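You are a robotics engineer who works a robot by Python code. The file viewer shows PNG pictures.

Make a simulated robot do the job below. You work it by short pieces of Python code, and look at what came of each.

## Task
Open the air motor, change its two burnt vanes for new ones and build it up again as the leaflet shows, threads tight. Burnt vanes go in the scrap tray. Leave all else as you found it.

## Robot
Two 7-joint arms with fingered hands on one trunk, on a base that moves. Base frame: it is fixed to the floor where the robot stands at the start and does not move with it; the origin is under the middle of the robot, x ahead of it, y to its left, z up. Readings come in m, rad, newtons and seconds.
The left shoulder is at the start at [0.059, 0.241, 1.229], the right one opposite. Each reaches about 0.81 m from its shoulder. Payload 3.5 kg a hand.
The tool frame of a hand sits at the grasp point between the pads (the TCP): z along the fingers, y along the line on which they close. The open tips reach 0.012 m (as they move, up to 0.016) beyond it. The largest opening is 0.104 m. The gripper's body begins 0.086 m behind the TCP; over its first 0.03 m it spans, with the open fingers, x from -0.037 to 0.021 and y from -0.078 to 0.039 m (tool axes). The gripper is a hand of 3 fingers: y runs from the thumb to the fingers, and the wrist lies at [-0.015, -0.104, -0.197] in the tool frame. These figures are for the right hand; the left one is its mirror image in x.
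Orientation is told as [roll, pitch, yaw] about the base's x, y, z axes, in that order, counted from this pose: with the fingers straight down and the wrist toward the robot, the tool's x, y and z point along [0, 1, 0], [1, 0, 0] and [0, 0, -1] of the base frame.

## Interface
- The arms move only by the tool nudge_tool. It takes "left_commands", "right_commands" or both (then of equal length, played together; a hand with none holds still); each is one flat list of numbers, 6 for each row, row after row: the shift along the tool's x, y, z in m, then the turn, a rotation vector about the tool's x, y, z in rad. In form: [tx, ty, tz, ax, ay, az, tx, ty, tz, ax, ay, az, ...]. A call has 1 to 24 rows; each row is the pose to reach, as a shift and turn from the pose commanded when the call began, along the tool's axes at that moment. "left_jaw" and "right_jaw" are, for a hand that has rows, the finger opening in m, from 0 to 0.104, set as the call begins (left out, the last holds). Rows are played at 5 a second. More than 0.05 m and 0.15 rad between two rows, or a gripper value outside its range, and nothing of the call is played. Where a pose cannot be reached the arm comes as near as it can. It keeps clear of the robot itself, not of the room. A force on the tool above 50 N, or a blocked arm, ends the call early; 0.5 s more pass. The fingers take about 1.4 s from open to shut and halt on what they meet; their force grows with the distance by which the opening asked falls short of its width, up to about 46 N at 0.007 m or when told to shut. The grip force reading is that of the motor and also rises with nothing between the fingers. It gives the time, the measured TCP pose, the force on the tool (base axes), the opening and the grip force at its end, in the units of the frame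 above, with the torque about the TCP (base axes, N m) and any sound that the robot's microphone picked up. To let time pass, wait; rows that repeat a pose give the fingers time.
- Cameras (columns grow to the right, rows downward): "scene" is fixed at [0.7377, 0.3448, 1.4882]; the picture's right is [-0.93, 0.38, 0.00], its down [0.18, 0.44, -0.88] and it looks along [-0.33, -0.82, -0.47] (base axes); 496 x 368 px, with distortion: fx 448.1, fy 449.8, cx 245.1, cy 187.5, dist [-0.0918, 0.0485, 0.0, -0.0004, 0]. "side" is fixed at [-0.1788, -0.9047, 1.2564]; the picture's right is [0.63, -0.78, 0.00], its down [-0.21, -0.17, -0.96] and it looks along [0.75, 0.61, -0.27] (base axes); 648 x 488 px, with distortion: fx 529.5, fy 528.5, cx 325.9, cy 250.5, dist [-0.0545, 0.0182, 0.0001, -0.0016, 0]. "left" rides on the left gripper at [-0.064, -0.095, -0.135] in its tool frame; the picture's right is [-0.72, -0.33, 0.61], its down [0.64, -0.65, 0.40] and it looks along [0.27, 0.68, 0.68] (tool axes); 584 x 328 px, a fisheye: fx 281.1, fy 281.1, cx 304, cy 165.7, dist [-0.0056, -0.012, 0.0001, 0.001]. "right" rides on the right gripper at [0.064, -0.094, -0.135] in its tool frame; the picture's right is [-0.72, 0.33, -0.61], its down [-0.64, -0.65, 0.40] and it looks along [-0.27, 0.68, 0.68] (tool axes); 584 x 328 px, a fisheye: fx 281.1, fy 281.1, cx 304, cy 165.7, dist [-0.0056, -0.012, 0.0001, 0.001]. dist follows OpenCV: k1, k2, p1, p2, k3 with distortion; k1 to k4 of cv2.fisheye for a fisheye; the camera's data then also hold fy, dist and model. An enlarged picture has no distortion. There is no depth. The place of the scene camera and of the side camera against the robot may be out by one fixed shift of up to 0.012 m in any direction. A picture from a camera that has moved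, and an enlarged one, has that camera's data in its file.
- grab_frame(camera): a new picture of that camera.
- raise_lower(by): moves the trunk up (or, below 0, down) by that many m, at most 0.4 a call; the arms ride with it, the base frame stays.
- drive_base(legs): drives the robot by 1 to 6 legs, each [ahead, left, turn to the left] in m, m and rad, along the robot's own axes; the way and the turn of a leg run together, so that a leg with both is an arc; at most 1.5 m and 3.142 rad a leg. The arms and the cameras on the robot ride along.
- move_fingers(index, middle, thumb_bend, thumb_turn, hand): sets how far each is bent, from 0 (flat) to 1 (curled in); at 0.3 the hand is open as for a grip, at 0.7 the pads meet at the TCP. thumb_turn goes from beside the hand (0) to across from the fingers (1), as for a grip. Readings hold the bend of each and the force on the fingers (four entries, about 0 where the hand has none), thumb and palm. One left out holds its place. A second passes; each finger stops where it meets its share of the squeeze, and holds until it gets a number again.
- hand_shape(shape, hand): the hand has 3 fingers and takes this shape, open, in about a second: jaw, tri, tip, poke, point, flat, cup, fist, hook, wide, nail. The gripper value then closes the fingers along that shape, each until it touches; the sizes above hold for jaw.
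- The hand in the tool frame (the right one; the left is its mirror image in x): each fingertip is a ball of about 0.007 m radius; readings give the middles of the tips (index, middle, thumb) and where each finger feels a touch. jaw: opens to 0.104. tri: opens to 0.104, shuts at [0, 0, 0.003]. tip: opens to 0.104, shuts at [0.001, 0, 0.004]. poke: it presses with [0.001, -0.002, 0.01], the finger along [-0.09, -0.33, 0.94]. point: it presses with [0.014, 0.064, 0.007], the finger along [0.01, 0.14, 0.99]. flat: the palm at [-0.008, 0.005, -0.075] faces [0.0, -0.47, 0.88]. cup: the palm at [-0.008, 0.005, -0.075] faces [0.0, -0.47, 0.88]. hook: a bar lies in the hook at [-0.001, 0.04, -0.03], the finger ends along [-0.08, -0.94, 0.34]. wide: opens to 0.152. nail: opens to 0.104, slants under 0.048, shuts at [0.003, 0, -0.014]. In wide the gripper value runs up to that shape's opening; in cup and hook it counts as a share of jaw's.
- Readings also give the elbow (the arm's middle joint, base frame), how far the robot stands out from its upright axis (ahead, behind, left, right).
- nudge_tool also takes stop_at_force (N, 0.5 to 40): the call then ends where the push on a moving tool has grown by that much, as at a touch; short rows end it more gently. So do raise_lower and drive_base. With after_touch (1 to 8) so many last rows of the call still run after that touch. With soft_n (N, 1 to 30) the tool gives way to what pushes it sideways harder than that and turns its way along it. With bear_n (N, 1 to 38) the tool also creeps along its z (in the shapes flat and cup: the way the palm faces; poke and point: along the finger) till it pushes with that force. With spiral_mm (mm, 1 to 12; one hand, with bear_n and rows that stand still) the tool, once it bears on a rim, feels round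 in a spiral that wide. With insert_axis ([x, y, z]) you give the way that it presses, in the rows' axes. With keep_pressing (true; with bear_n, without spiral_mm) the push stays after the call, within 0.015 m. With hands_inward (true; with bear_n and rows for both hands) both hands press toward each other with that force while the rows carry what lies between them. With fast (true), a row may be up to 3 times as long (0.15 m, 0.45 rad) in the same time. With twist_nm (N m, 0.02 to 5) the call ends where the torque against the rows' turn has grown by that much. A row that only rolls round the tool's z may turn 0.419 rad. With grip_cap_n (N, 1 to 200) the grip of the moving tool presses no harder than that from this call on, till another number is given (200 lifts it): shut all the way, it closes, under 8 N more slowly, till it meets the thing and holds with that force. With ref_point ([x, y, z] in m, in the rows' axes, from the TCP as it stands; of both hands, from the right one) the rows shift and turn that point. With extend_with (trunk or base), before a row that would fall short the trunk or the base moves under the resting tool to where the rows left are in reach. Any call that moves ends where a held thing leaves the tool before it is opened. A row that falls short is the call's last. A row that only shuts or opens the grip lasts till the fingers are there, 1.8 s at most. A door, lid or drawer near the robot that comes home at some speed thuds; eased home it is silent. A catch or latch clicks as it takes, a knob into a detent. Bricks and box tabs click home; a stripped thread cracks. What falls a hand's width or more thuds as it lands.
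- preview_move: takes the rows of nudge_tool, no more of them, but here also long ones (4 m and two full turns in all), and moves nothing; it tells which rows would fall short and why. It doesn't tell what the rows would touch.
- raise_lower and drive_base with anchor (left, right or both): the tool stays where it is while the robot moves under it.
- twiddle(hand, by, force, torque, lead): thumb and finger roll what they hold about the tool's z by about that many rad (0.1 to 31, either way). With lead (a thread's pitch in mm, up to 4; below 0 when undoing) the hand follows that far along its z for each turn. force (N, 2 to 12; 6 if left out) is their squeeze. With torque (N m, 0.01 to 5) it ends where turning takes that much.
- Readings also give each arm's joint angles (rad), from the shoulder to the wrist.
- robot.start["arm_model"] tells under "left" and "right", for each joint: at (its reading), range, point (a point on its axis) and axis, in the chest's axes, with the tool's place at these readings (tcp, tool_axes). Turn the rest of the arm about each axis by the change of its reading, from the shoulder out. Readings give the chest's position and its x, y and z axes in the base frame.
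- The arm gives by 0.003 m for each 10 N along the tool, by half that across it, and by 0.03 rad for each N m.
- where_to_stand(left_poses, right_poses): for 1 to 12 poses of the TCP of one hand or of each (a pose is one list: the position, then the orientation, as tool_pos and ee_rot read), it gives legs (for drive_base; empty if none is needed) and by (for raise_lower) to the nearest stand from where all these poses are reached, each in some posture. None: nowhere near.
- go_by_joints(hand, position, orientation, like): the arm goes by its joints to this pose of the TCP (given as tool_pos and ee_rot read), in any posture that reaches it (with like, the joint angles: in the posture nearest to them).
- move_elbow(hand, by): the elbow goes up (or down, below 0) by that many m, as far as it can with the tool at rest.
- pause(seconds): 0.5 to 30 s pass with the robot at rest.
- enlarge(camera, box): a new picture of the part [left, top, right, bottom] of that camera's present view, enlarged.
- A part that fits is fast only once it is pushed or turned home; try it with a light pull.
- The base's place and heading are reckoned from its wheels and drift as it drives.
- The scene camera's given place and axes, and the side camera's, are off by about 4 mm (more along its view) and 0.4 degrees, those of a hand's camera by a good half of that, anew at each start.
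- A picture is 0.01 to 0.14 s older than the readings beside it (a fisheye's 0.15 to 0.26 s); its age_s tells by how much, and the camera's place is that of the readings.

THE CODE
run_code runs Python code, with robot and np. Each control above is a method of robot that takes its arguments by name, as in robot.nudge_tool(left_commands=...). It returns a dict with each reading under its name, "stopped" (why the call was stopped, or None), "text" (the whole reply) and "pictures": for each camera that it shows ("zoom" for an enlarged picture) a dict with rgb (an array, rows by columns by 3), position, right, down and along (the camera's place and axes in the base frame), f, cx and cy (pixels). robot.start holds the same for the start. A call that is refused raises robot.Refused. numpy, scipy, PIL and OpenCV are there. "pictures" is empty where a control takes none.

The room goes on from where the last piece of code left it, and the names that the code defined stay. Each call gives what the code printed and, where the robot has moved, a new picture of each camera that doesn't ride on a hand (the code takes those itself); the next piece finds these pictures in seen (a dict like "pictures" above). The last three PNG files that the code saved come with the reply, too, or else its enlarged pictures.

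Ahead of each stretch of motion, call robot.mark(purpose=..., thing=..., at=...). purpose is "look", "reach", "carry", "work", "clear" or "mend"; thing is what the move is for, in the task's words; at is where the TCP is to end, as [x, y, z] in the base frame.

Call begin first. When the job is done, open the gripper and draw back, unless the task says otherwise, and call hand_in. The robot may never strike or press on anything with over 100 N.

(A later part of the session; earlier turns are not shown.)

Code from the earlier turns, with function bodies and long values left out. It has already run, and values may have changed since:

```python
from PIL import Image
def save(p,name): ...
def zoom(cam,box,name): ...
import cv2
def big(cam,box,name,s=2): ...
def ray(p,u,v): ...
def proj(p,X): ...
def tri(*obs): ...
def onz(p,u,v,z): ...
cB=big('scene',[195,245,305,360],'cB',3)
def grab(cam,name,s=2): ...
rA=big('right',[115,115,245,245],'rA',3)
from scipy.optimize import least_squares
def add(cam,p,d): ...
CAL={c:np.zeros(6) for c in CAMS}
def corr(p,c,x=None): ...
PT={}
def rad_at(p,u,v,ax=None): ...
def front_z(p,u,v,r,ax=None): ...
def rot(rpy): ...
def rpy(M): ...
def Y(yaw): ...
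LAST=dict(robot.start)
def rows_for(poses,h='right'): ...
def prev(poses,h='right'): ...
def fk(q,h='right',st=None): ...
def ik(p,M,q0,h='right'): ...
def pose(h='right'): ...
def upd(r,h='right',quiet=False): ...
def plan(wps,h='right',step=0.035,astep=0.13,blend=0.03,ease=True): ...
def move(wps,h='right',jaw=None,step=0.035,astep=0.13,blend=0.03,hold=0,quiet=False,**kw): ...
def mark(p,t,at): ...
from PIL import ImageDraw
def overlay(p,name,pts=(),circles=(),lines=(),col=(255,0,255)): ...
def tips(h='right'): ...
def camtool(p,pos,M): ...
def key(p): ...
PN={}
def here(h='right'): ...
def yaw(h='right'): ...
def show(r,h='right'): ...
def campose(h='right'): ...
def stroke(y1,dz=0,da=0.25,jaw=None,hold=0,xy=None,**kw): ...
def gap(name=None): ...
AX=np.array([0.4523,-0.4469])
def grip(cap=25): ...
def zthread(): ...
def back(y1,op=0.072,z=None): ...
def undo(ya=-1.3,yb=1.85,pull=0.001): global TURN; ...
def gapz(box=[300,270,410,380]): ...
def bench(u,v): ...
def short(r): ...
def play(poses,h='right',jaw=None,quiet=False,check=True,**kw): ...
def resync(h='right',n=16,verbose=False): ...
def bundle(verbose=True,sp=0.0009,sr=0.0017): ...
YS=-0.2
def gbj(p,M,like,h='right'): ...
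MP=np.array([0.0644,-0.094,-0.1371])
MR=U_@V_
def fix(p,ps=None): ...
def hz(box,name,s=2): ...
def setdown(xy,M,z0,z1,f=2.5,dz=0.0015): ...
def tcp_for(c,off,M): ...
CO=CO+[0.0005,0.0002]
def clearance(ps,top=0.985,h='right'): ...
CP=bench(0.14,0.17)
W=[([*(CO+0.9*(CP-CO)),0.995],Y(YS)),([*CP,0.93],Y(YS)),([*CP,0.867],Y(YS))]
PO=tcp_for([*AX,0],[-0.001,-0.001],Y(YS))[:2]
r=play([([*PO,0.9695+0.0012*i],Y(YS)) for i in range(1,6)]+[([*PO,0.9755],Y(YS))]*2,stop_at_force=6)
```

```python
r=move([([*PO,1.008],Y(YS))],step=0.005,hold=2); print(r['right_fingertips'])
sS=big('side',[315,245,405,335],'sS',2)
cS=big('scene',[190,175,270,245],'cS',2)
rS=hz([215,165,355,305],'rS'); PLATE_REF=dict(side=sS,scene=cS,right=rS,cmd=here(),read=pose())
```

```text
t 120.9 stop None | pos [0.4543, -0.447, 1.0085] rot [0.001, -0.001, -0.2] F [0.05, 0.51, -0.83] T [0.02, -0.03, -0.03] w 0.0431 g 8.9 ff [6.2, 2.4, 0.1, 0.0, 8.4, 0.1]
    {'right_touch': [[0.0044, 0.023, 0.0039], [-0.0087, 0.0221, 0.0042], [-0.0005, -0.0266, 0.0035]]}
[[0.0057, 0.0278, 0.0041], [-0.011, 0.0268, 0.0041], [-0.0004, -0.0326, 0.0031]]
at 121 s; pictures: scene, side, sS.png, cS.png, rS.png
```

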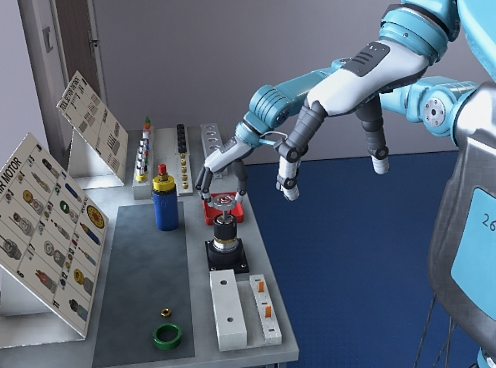

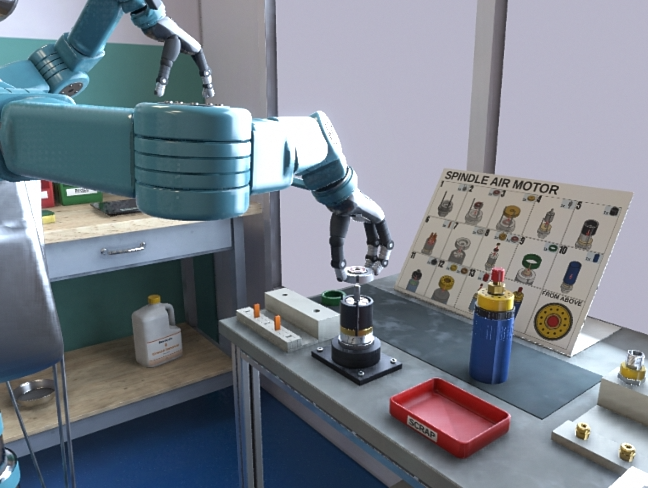

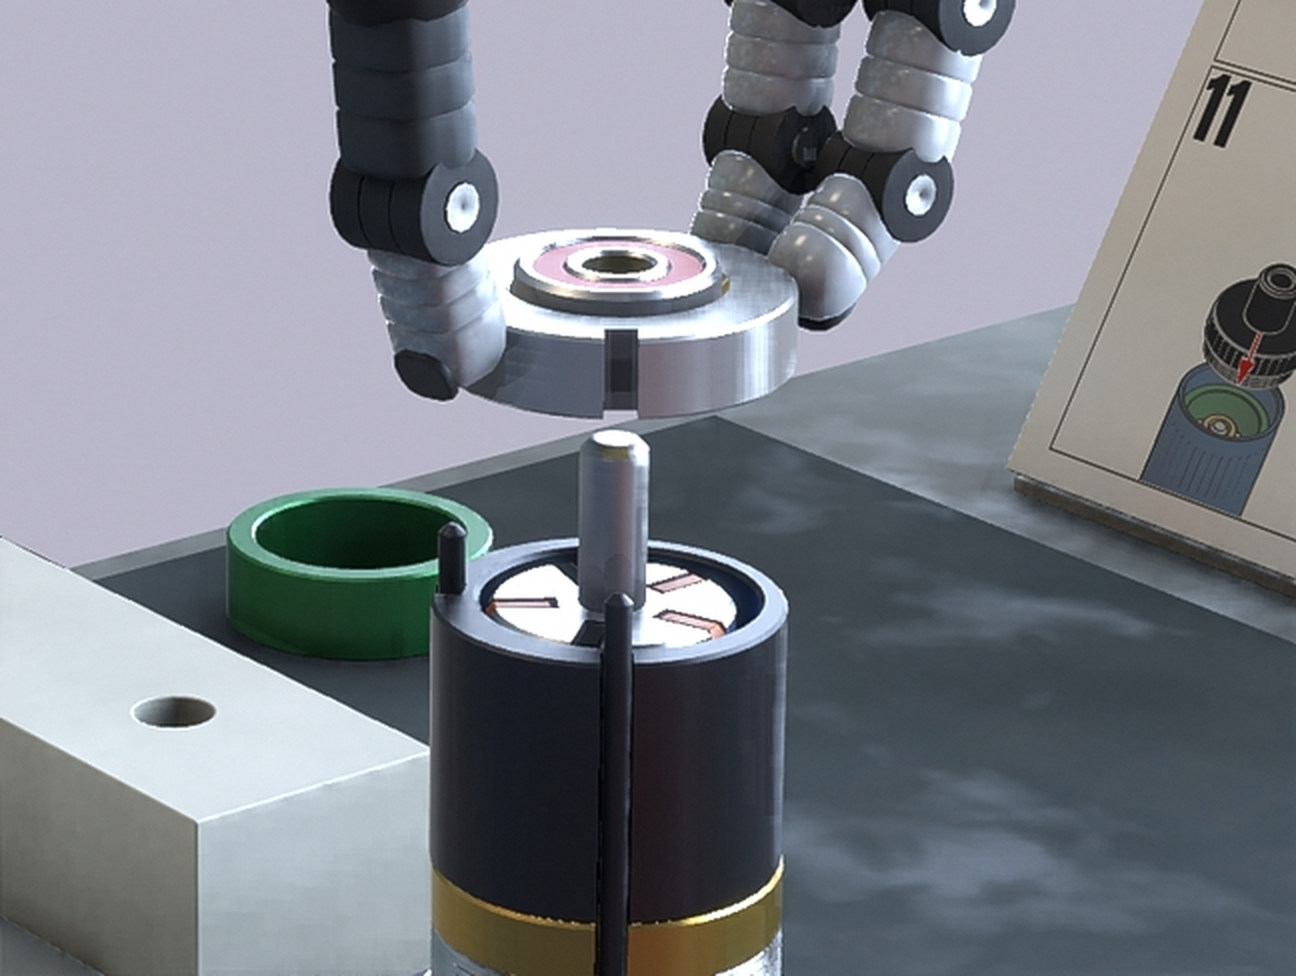

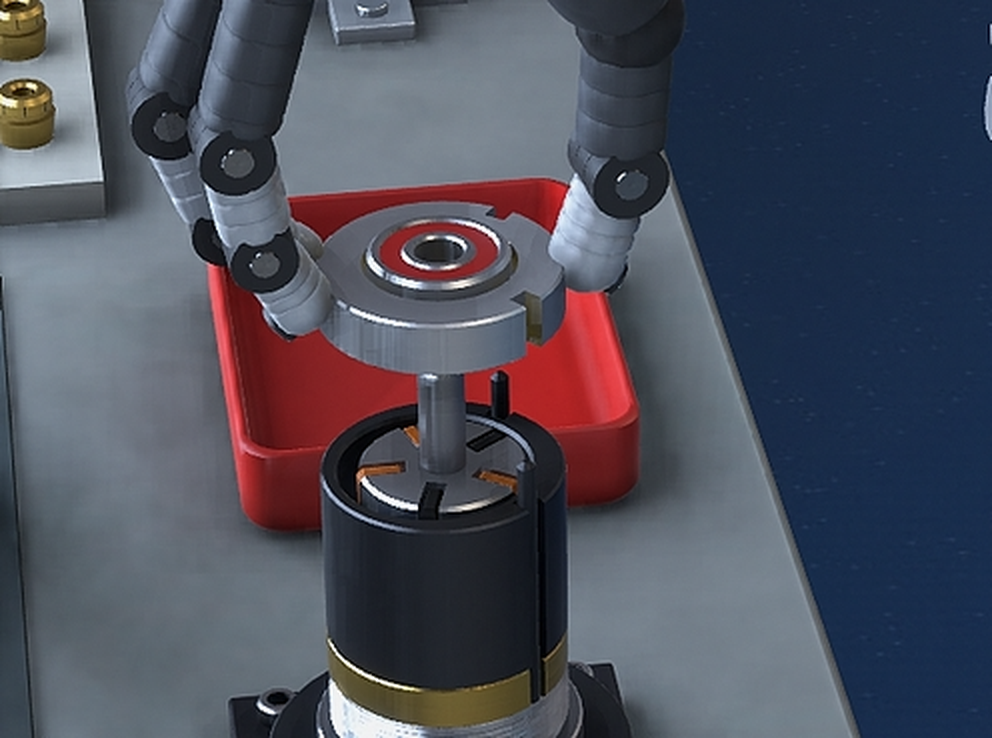

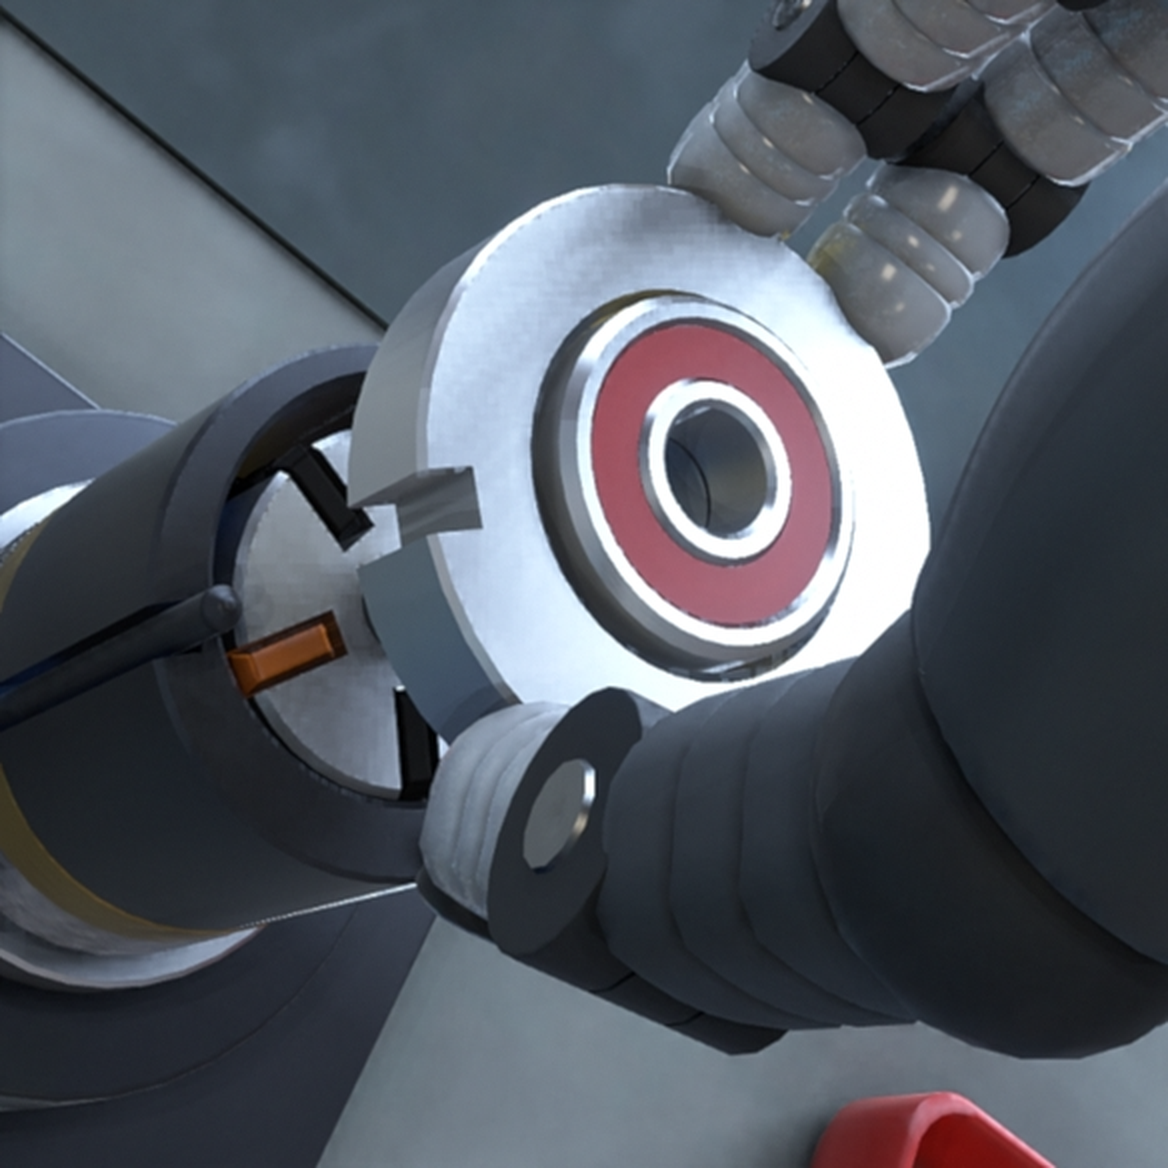

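```python
PP=bench(0.145,0.11)
W=[([*(PO+0.9*(PP-PO)),1.0],Y(YS)),([*PP,0.93],Y(YS)),([*PP,0.870],Y(YS))]
mark('carry','rear end plate',[*PP,0.864])
r=move(W,step=0.028,blend=0.05)
r=setdown(PP,Y(YS),0.870,0.858,f=2.5); PL_P=here(); PL_R=pose()
print(r['right_elbow'])
cS=big('scene',[125,250,205,330],'cS',2)
```

```text
t 123.7 stop None | pos [0.6166, -0.3733, 0.8708] rot [0.001, -0.001, -0.2] F [-0.7, 0.4, 0.2] T [0.02, -0.01, 0.02] w 0.0431 g 9.3 ff [5.9, 2.8, 0.1, 0.0, 8.3, 0.0]
    {'right_touch': [[0.0039, 0.0229, 0.004], [-0.0085, 0.0225, 0.0041], [0.0003, -0.0265, 0.003]]}
t 125.3 stop stopped in row 6 (right hand): the force on the tool changed by as much as was asked; the commanded pose now lies on the row's line, as far along as the tool got | pos [0.618, -0.3725, 0.8645] rot [0.001, -0.001, -0.2] F [-0.7, -0.6, 0.3] T [0.03, 0.0, 0.0] w 0.043 g 8.8 ff [5.5, 3.4, 0.1, 0.0, 8.9, 0.0]
    {'right_touch': [[0.0042, 0.0233, 0.004], [-0.009, 0.023, 0.0034], [0.0005, -0.0272, 0.0034]], 'stopped in row 6 (right hand)': "the force on the tool changed by as much as was asked; the commanded pose now lies on the row's line, as far along as the tool got"}
   cmd (array([ 0.6188, -0.3732,  0.8651]), array([-0.0009, -0.0016, -0.2021]))
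[0.2363, -0.4126, 1.0566]
at 125 s; pictures: scene, side, cS.png
```

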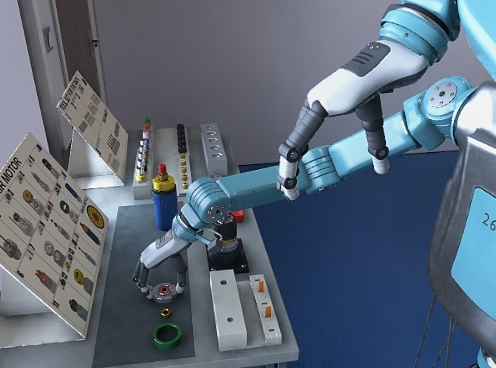

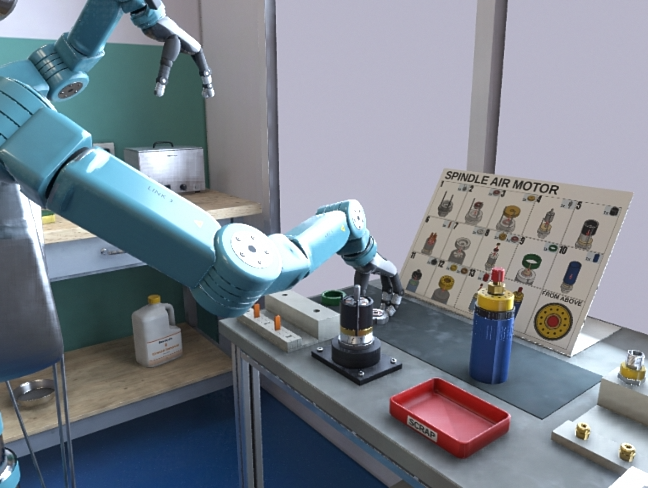

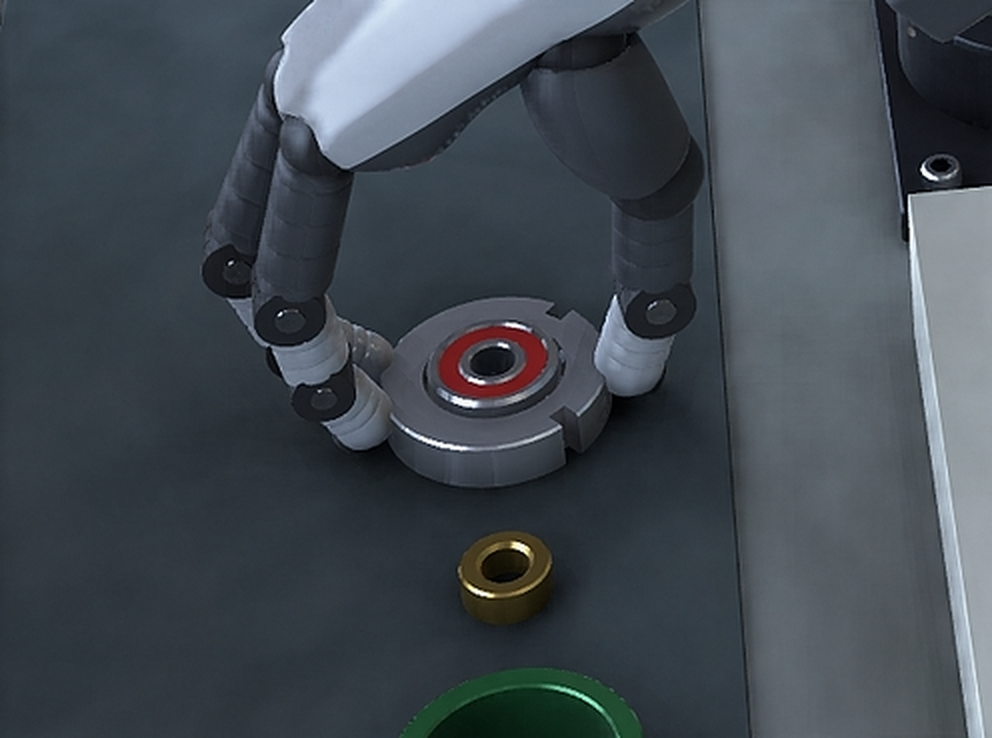

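```python
mark('clear','rear end plate',[*PP,0.91])
r=play([here()],jaw=0.064,quiet=True)
mark('reach','cylinder',[*PO,0.951])
r=move([([*PP,1.0],Y(YS)),([*PO,1.045],Y(YS)),([*PO,1.012],Y(YS))],step=0.033,blend=0.035)
rV=hz([205,190,305,290],'rV')
sV=big('side',[325,270,390,330],'sV',2)
cV=big('scene',[200,200,250,245],'cV',3)
```

```text
t 129.4 stop None | pos [0.4554, -0.4441, 1.014] rot [0.003, -0.001, -0.2] F [0.0, 1.1, -0.6] T [0.0, 0.0, 0.04] w 0.065 g 0.0 ff [0.0, 0.0, 0.0, 0.1, 0.0, 0.0]
at 129 s; pictures: scene, side, rV.png, sV.png, cV.png
```

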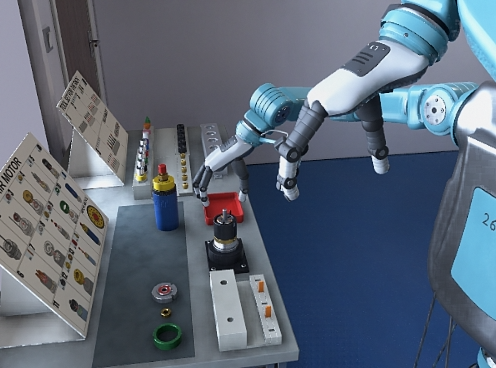

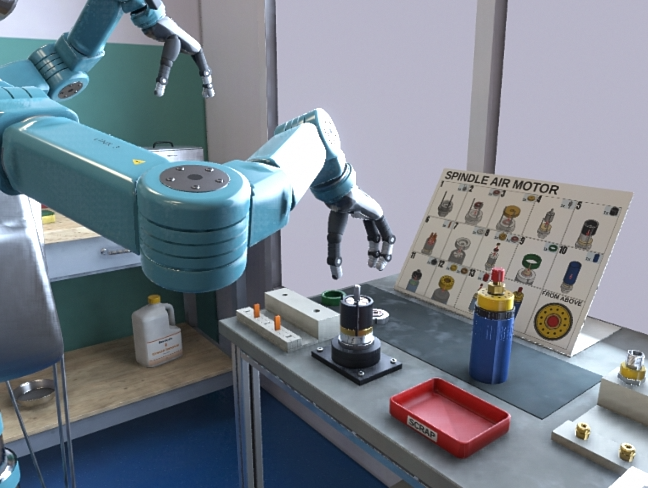

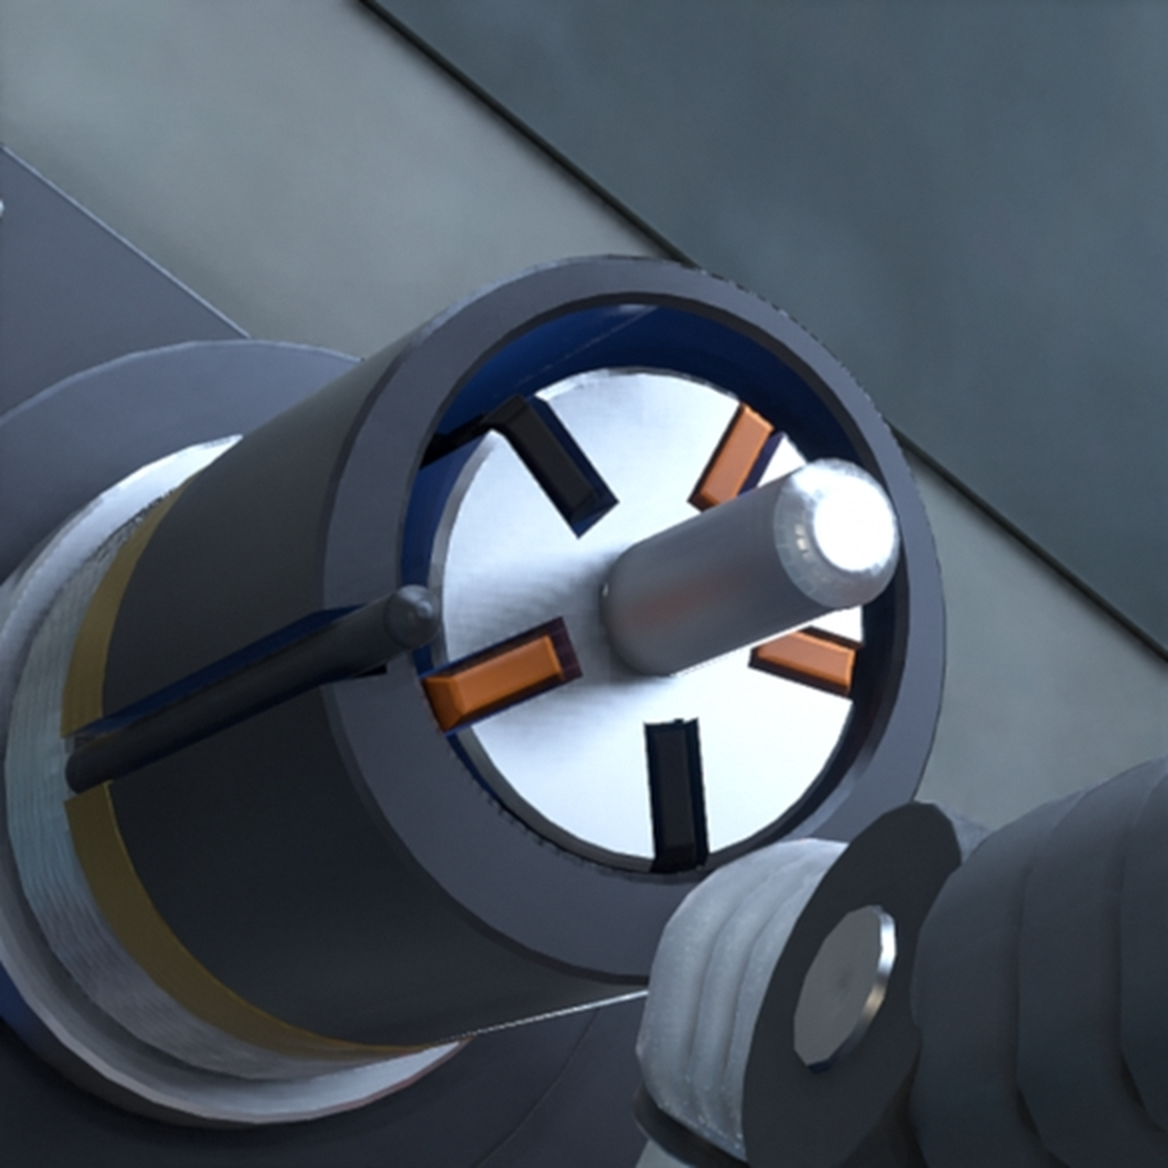

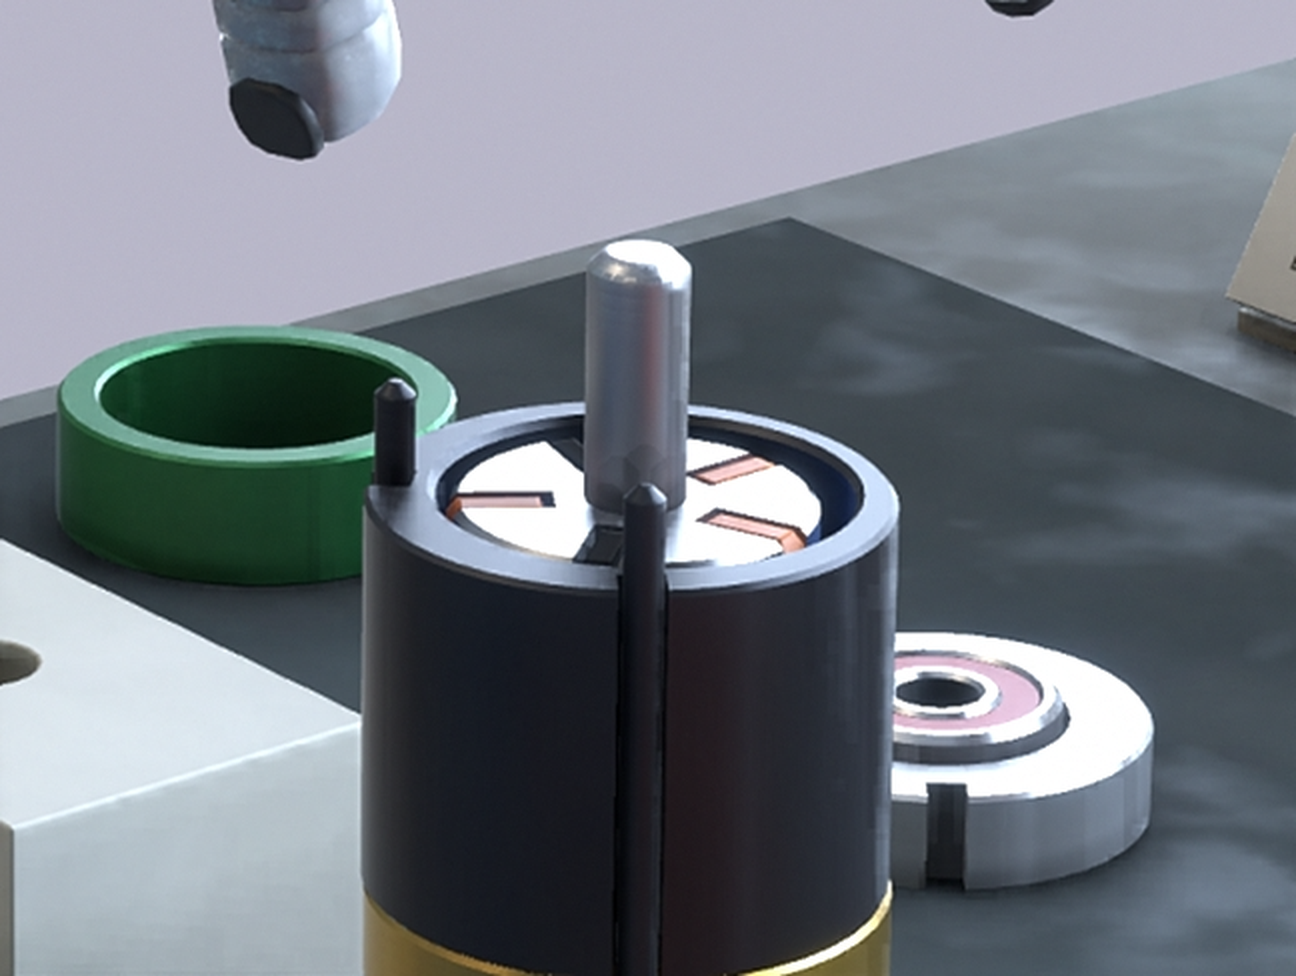

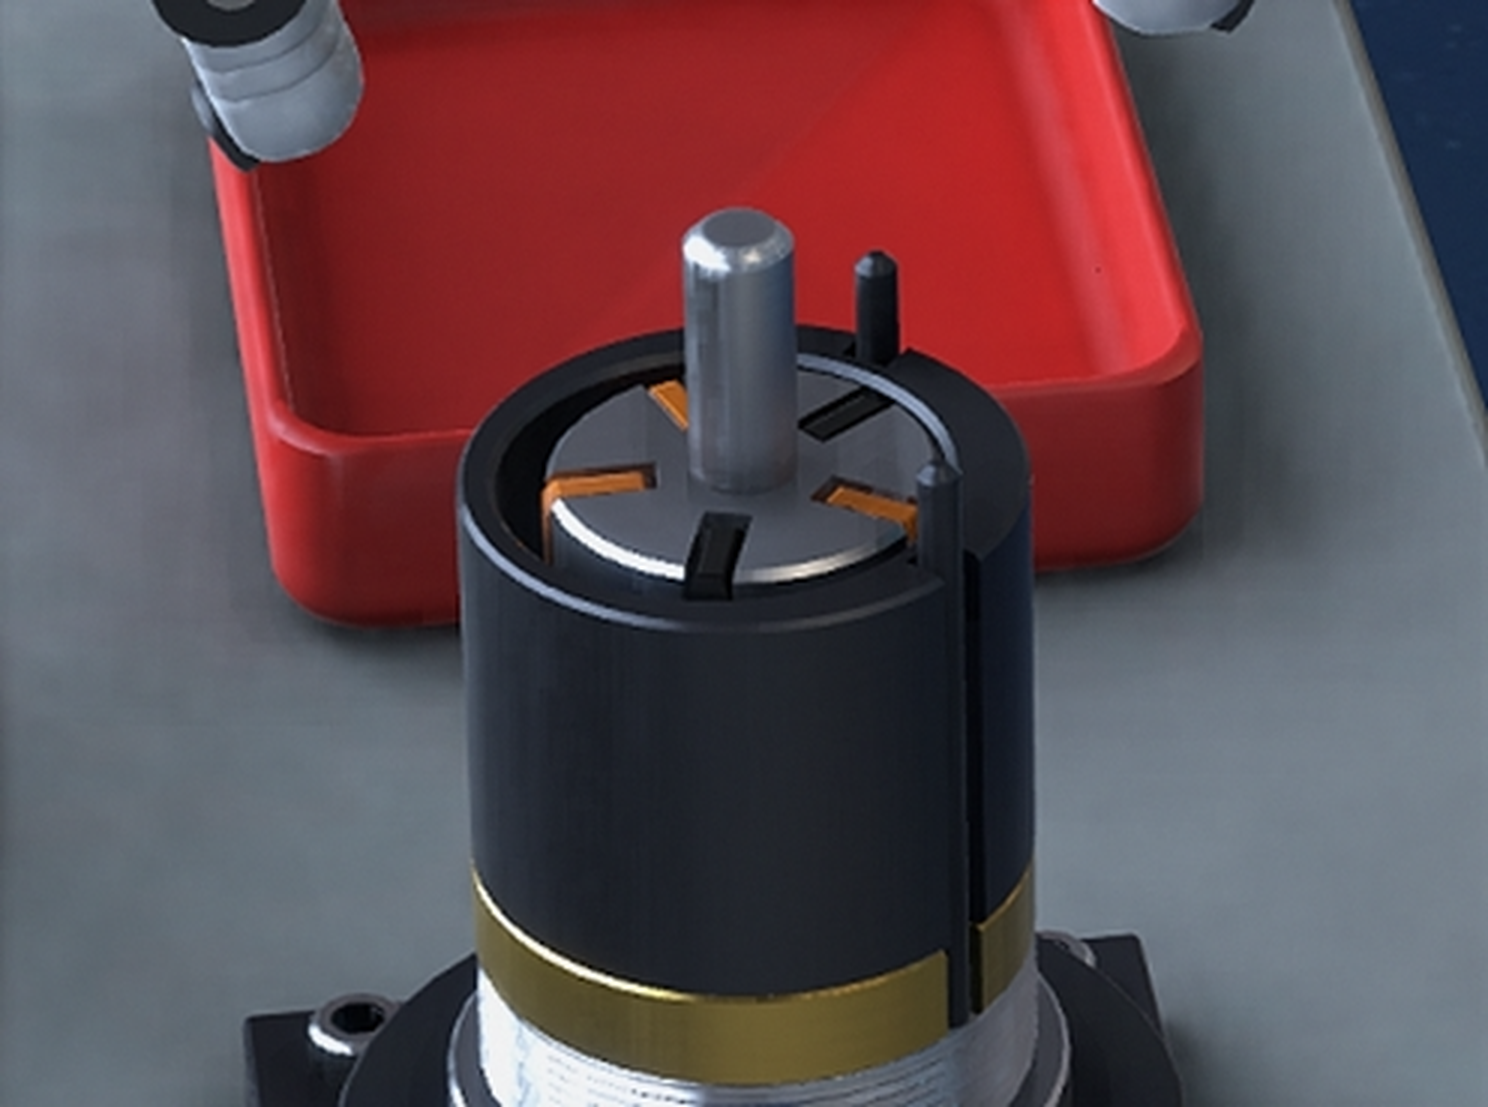

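```python
def top(p,z,c=None,half=0.03,n=600):
    c=AX if c is None else c
    g=np.linspace(half,-half,n); Xg,Yg=np.meshgrid(g,g,indexing='ij')
    X=np.stack([c[0]+Xg,c[1]+Yg,np.full_like(Xg,z)],-1)
    q=dict(p); q['s']=1; U=proj(q,X).astype(np.float32)
    return cv2.remap(p['rgb'],U[...,0],U[...,1],cv2.INTER_CUBIC)
def grid(a,half=0.03,step=0.005,gamma=0.7):
    a=(255*(a/255.)**gamma).astype(np.uint8); im=Image.fromarray(a); d=ImageDraw.Draw(im); n=a.shape[0]
    k=int(half/step)
    for i in range(-k,k+1):
        for j in range(-k,k+1):
            u=(n-1)/2+i*step/half*(n-1)/2; v=(n-1)/2+j*step/half*(n-1)/2; d.ellipse([u-1,v-1,u+1,v+1],fill=(0,255,0) if (i or j) else (255,0,255))
    return np.array(im)
def withpose(p,ps):
    q=dict(p); pp,M=ps; q['position']=pp+M@MP; A=M@MR; q['right'],q['down'],q['along']=A[:,0],A[:,1],A[:,2]; return q
ZR=0.957
rVp=corr(withpose(rV,pose()),'right')
print(tri((corr(sV,'side'),640,252),(corr(cV,'scene'),738,228)),tri((corr(sV,'side'),640,252),(corr(cV,'scene'),738,228),(rVp,853,524)))
print('pins',tri((corr(sV,'side'),396,380),(corr(cV,'scene'),938,463)),tri((corr(sV,'side'),645,484),(corr(cV,'scene'),876,254)))
Image.fromarray(np.hstack([grid(top(rVp,ZR)),grid(top(corr(cV,'scene'),ZR))])).save('top.png')
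```

```text
(array([ 0.4516, -0.4474,  0.9822]), [0.0001, 0.0001]) (array([ 0.4528, -0.4476,  0.983 ]), [0.0013, 0.0014, 0.0026])
pins (array([ 0.4408, -0.4262,  0.9671]), [0.0001, 0.0001]) (array([ 0.4332, -0.4617,  0.9672]), [0.0001, 0.0001])
at 129 s; pictures: top.png
```

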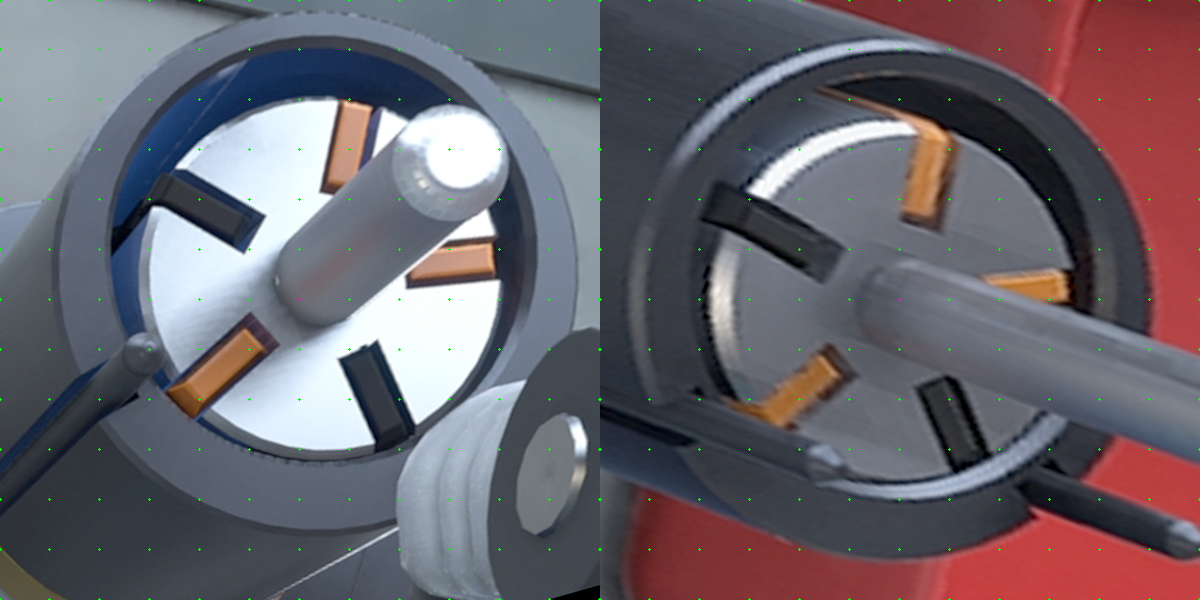

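```python
PT['pin1']=np.array([0.4408,-0.4262,0.9671]); PT['pin2']=np.array([0.4332,-0.4617,0.9672]); PT['shaft']=np.array([0.4516,-0.4474,0.9822])
rW=hz([60,60,300,300],'rW')
names=['sc1','sc4','sc2','b3','b4','hn','r2','r3','s5','pin1','shaft']
q=corr(rW,'right'); overlay(q,'rW',pts=[PT[n] for n in names])
print(dict(zip(names,proj(q,np.array([PT[n] for n in names])).round(0).tolist())))
print(proj(corr(withpose(rW,pose()),'right'),np.array([PT[n] for n in names])).round(0).tolist())
print(here()[0],pose()[0],rW['rep'][0]-rW['position'])
sN=big('side',[262,305,300,340],'sN',1)
q=corr(rA,'right'); c=[onz(q,u,v,0.8685) for u,v in[(765,1007),(826,968),(845,991),(784,1030)]]; print('slot',np.linalg.norm(c[0]-c[1]),np.linalg.norm(c[1]-c[2]))
q=corr(cB,'scene'); print('vane w',rad_at(q,890,640,PT['vA'][:2]),rad_at(q,943,640,PT['vA'][:2]))
```

```text
{'sc1': [658.0, 810.0], 'sc4': [818.0, 630.0], 'sc2': [951.0, 1006.0], 'b3': [625.0, 604.0], 'b4': [755.0, 488.0], 'hn': [572.0, 448.0], 'r2': [381.0, 835.0], 'r3': [499.0, 731.0], 's5': [374.0, 737.0], 'pin1': [951.0, 753.0], 'shaft': [1079.0, 729.0]}
[[662.0, 822.0], [820.0, 640.0], [953.0, 1017.0], [628.0, 617.0], [757.0, 501.0], [575.0, 461.0], [387.0, 850.0], [503.0, 744.0], [379.0, 751.0], [952.0, 767.0], [1080.0, 743.0]]
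[ 0.4535 -0.4461  1.012 ] [ 0.4554 -0.4441  1.014 ] [-0.0008  0.0008 -0.0008]
slot 0.011324103303988545 0.004859568450959631
vane w (-0.0052, 0.879) (0.0054, 0.8797)
at 129 s; pictures: rW.png, sN.png
```

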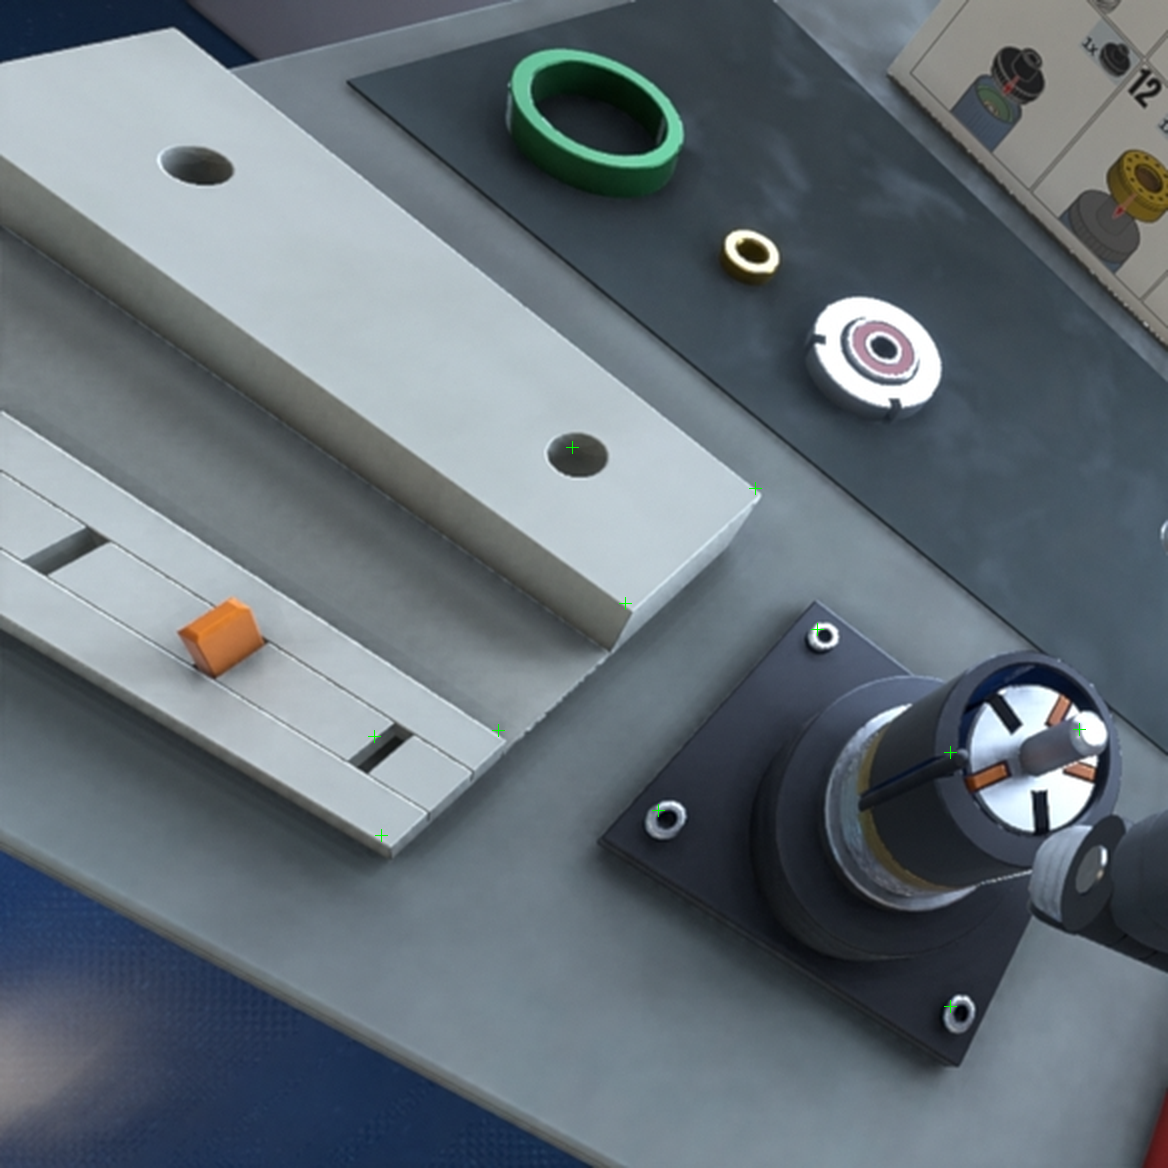

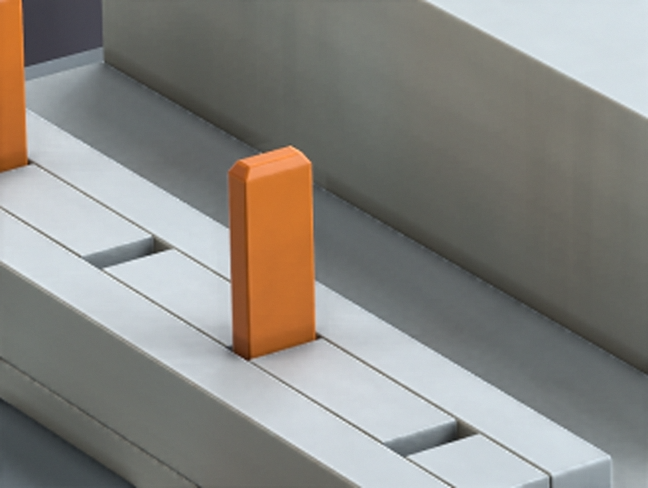

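```python
def pnp(items,prior=(0.003,0.005)):
    # items: list of (raw picture, {name or xyz:(u,v)}) all taken at one hand pose; returns the camera correction
    def f(x):
        r=[]
        for p,d in items:
            q=corr(p,'right',CAL['right']+x)
            for n,uv in d.items(): r+=list((proj(q,PT[n])-uv)/(0.7*p['s']))
        return np.r_[r,x[:3]/prior[0],x[3:]/prior[1]]
    s=least_squares(f,np.zeros(6),x_scale=1e-3,loss='soft_l1'); p=items[0][0]; A=np.stack([p['right'],p['down'],p['along']],1)
    dR=A@s.x[3:]; dp=A@s.x[:3]; dt=dp+np.cross(dR,p['tool'][0]-p['position'])
    print('rms',round(float(np.sqrt(np.mean(s.fun[:-6]**2))),2),'tcp shift',dt,'rot',dR); return s.x
oW=dict(sc1=(667,819),sc4=(824,635),sc2=(961,1014),b3=(631,613),b4=(761,495),hn=(577,455),hf=(196,165),r3=(505,741),s5=(381,747),s3=(66,551))
xV=pnp([(rW,oW),(rV,dict(shaft=(853,524),pin1=(415,603)))])
print('reading-cmd',pose()[0]-here()[0])
add('right',rW,oW); add('right',rV,dict(shaft=(853,524),pin1=(415,603)))
add('side',sV,dict(shaft=(640,252),pin1=(396,382),pin2=(645,486))); add('scene',cV,dict(shaft=(738,228),pin1=(938,465),pin2=(876,256)))
bundle(sp=0.0013,sr=0.002)
for k,v in PN.items(): print(np.array(k),v)
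print(PT['shaft'],PT['pin1'],PT['pin2'],PT['vA'],PT['vB'])
```

```text
rms 1.02 tcp shift [ 0.0002  0.0015 -0.003 ] rot [ 0.0072 -0.0096 -0.0052]
reading-cmd [0.0019 0.002  0.002 ]
rms 0.5873022308013401 max 3.4924516685311744
side [-0.0055 -0.0007 -0.0034 -0.0024  0.0002 -0.0016]
scene [ 0.0066 -0.0021 -0.0093 -0.0051  0.0046  0.0015]
right [-0.0024 -0.0009  0.0045  0.0055 -0.0018  0.0046]
left [ 0.0013 -0.0001  0.0013 -0.0017 -0.0002 -0.0006]
t1i [ 0.0001 -0.0009  0.0006]
t1m [-0.0003 -0.0005  0.0002]
t1t [ 0.0002 -0.0003  0.    ]
t2m [ 0.0003 -0.0004  0.    ]
t2t [-0.0001  0.     -0.0002]
cap [ 0.4524 -0.4467  1.0667] [ 0.4522 -0.4469  0.8641] slot span 0.14427595960152254 screws 0.104091728580118 0.06778032129218248
[ 0.235  -0.2842  1.3628] [-0.0004 -0.0005  0.0017 -0.0001 -0.0005 -0.0003]
[ 0.4539 -0.3349  1.2314] [ 0.0016  0.0005 -0.0015  0.0001 -0.002  -0.0041]
[ 0.373  -0.3651  1.1871] [-0.0003 -0.0006  0.0006  0.0001  0.0004  0.0014]
[ 0.3741 -0.3643  1.1491] [-0.002   0.0002  0.0006  0.0018  0.0012  0.0067]
[ 0.4519 -0.4474  0.9824] [ 0.4412 -0.4259  0.9671] [ 0.4334 -0.4615  0.9672] [ 0.4495 -0.2191  0.8948] [ 0.4328 -0.2895  0.895 ]
at 129 s; pictures: none, as the robot has not moved
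```

```python
r=move([([*PO,0.950],Y(YS))],step=0.02)
r=play([here()]*3,jaw=0.0,grip_cap_n=10); print(r['right_fingertips'])
CY_GRIP=pose()
mark('work','cylinder',[*PO,1.03])
r=play([([*PO,0.950+0.002*i],Y(YS)) for i in range(1,7)]+[([*PO,0.962],Y(YS))]*2,stop_at_force=7); print(r['right_fingertips'])
sS=big('side',[315,265,405,345],'sS',2)
```

```text
t 130.7 stop None | pos [0.4537, -0.4449, 0.9498] rot [0.001, -0.001, -0.2] F [0.6, 0.8, 0.0] T [-0.05, 0.01, -0.02] w 0.065 g 0.1 ff [0.1, 0.1, 0.0, 0.1, 0.0, 0.0]
t 132.4 stop None | pos [0.4537, -0.445, 0.9499] rot [0.001, -0.003, -0.2] F [-0.24, -0.26, -0.06] T [-0.02, 0.01, -0.01] w 0.0437 g 10.0 ff [6.6, 3.9, 0.0, 0.0, 10.1, 0.0]
    {'right_touch': [[0.0043, 0.0233, 0.0037], [-0.0082, 0.0233, 0.0042], [-0.0002, -0.0266, 0.0023]]}
[[0.0058, 0.0283, 0.004], [-0.0106, 0.0279, 0.0046], [-0.0006, -0.0323, 0.0034]]
t 134.2 stop None | pos [0.4549, -0.447, 0.9616] rot [0.001, -0.001, -0.2] F [0.13, 0.36, -2.39] T [-0.02, -0.06, 0.02] w 0.0433 g 9.9 ff [6.9, 3.8, 0.0, 0.0, 9.8, 0.0]
    {'right_touch': [[0.0047, 0.0239, 0.0042], [-0.0079, 0.0224, 0.0038], [0.0, -0.0264, 0.0037]]}
[[0.0067, 0.0276, 0.0038], [-0.0106, 0.0279, 0.0046], [-0.0006, -0.0323, 0.0034]]
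at 134 s; pictures: scene, side, sS.png
```

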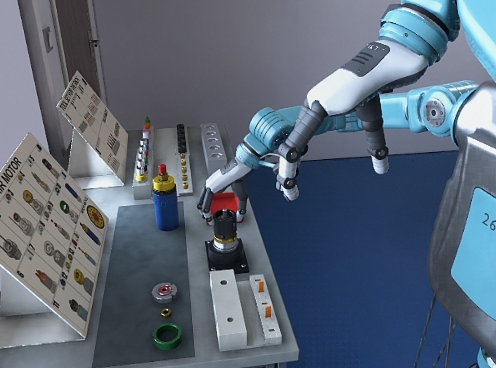

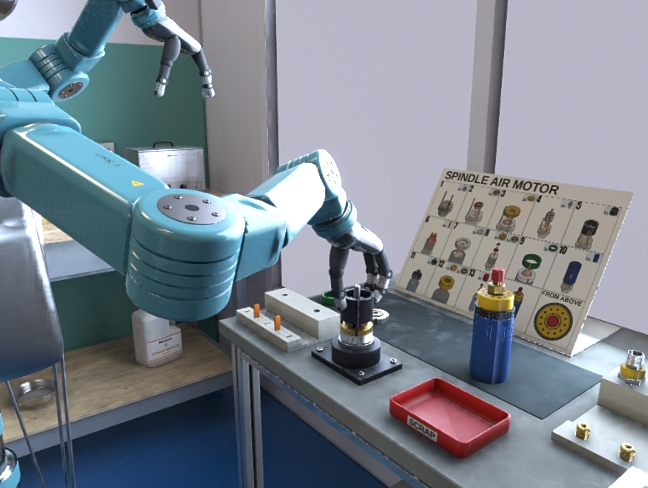

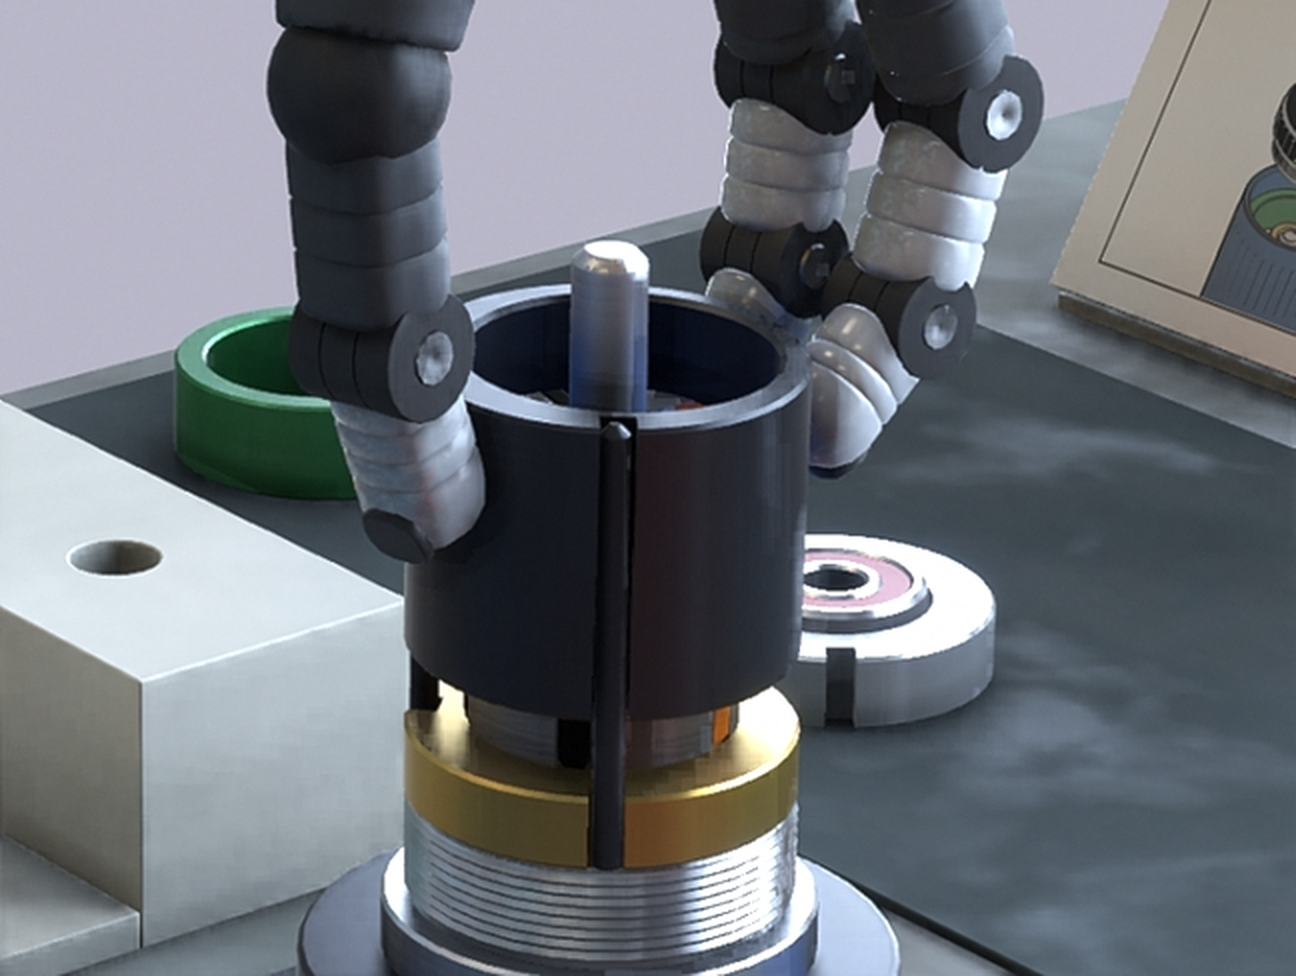

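```python
r=move([([*PO,1.026],Y(YS))],step=0.006,hold=2); print(r['right_fingertips'])
sS=big('side',[305,245,415,350],'sS',2)
cS=big('scene',[185,175,275,255],'cS',2)
rS=hz([205,165,365,325],'rS'); CYL_REF=dict(side=sS,scene=cS,right=rS,cmd=here(),read=pose())
```

```text
t 137.1 stop None | pos [0.4535, -0.4462, 1.0254] rot [0.001, -0.001, -0.2] F [0.31, -0.31, -2.32] T [0.01, -0.02, 0.0] w 0.0433 g 9.7 ff [5.8, 4.6, 0.0, 0.0, 9.8, 0.0]
    {'right_touch': [[0.0044, 0.0243, 0.0049], [-0.009, 0.0226, 0.0029], [0.0003, -0.0272, 0.003]]}
[[0.0066, 0.0283, 0.0041], [-0.0106, 0.0279, 0.0046], [-0.0006, -0.0323, 0.0034]]
at 137 s; pictures: scene, side, sS.png, cS.png, rS.png
```

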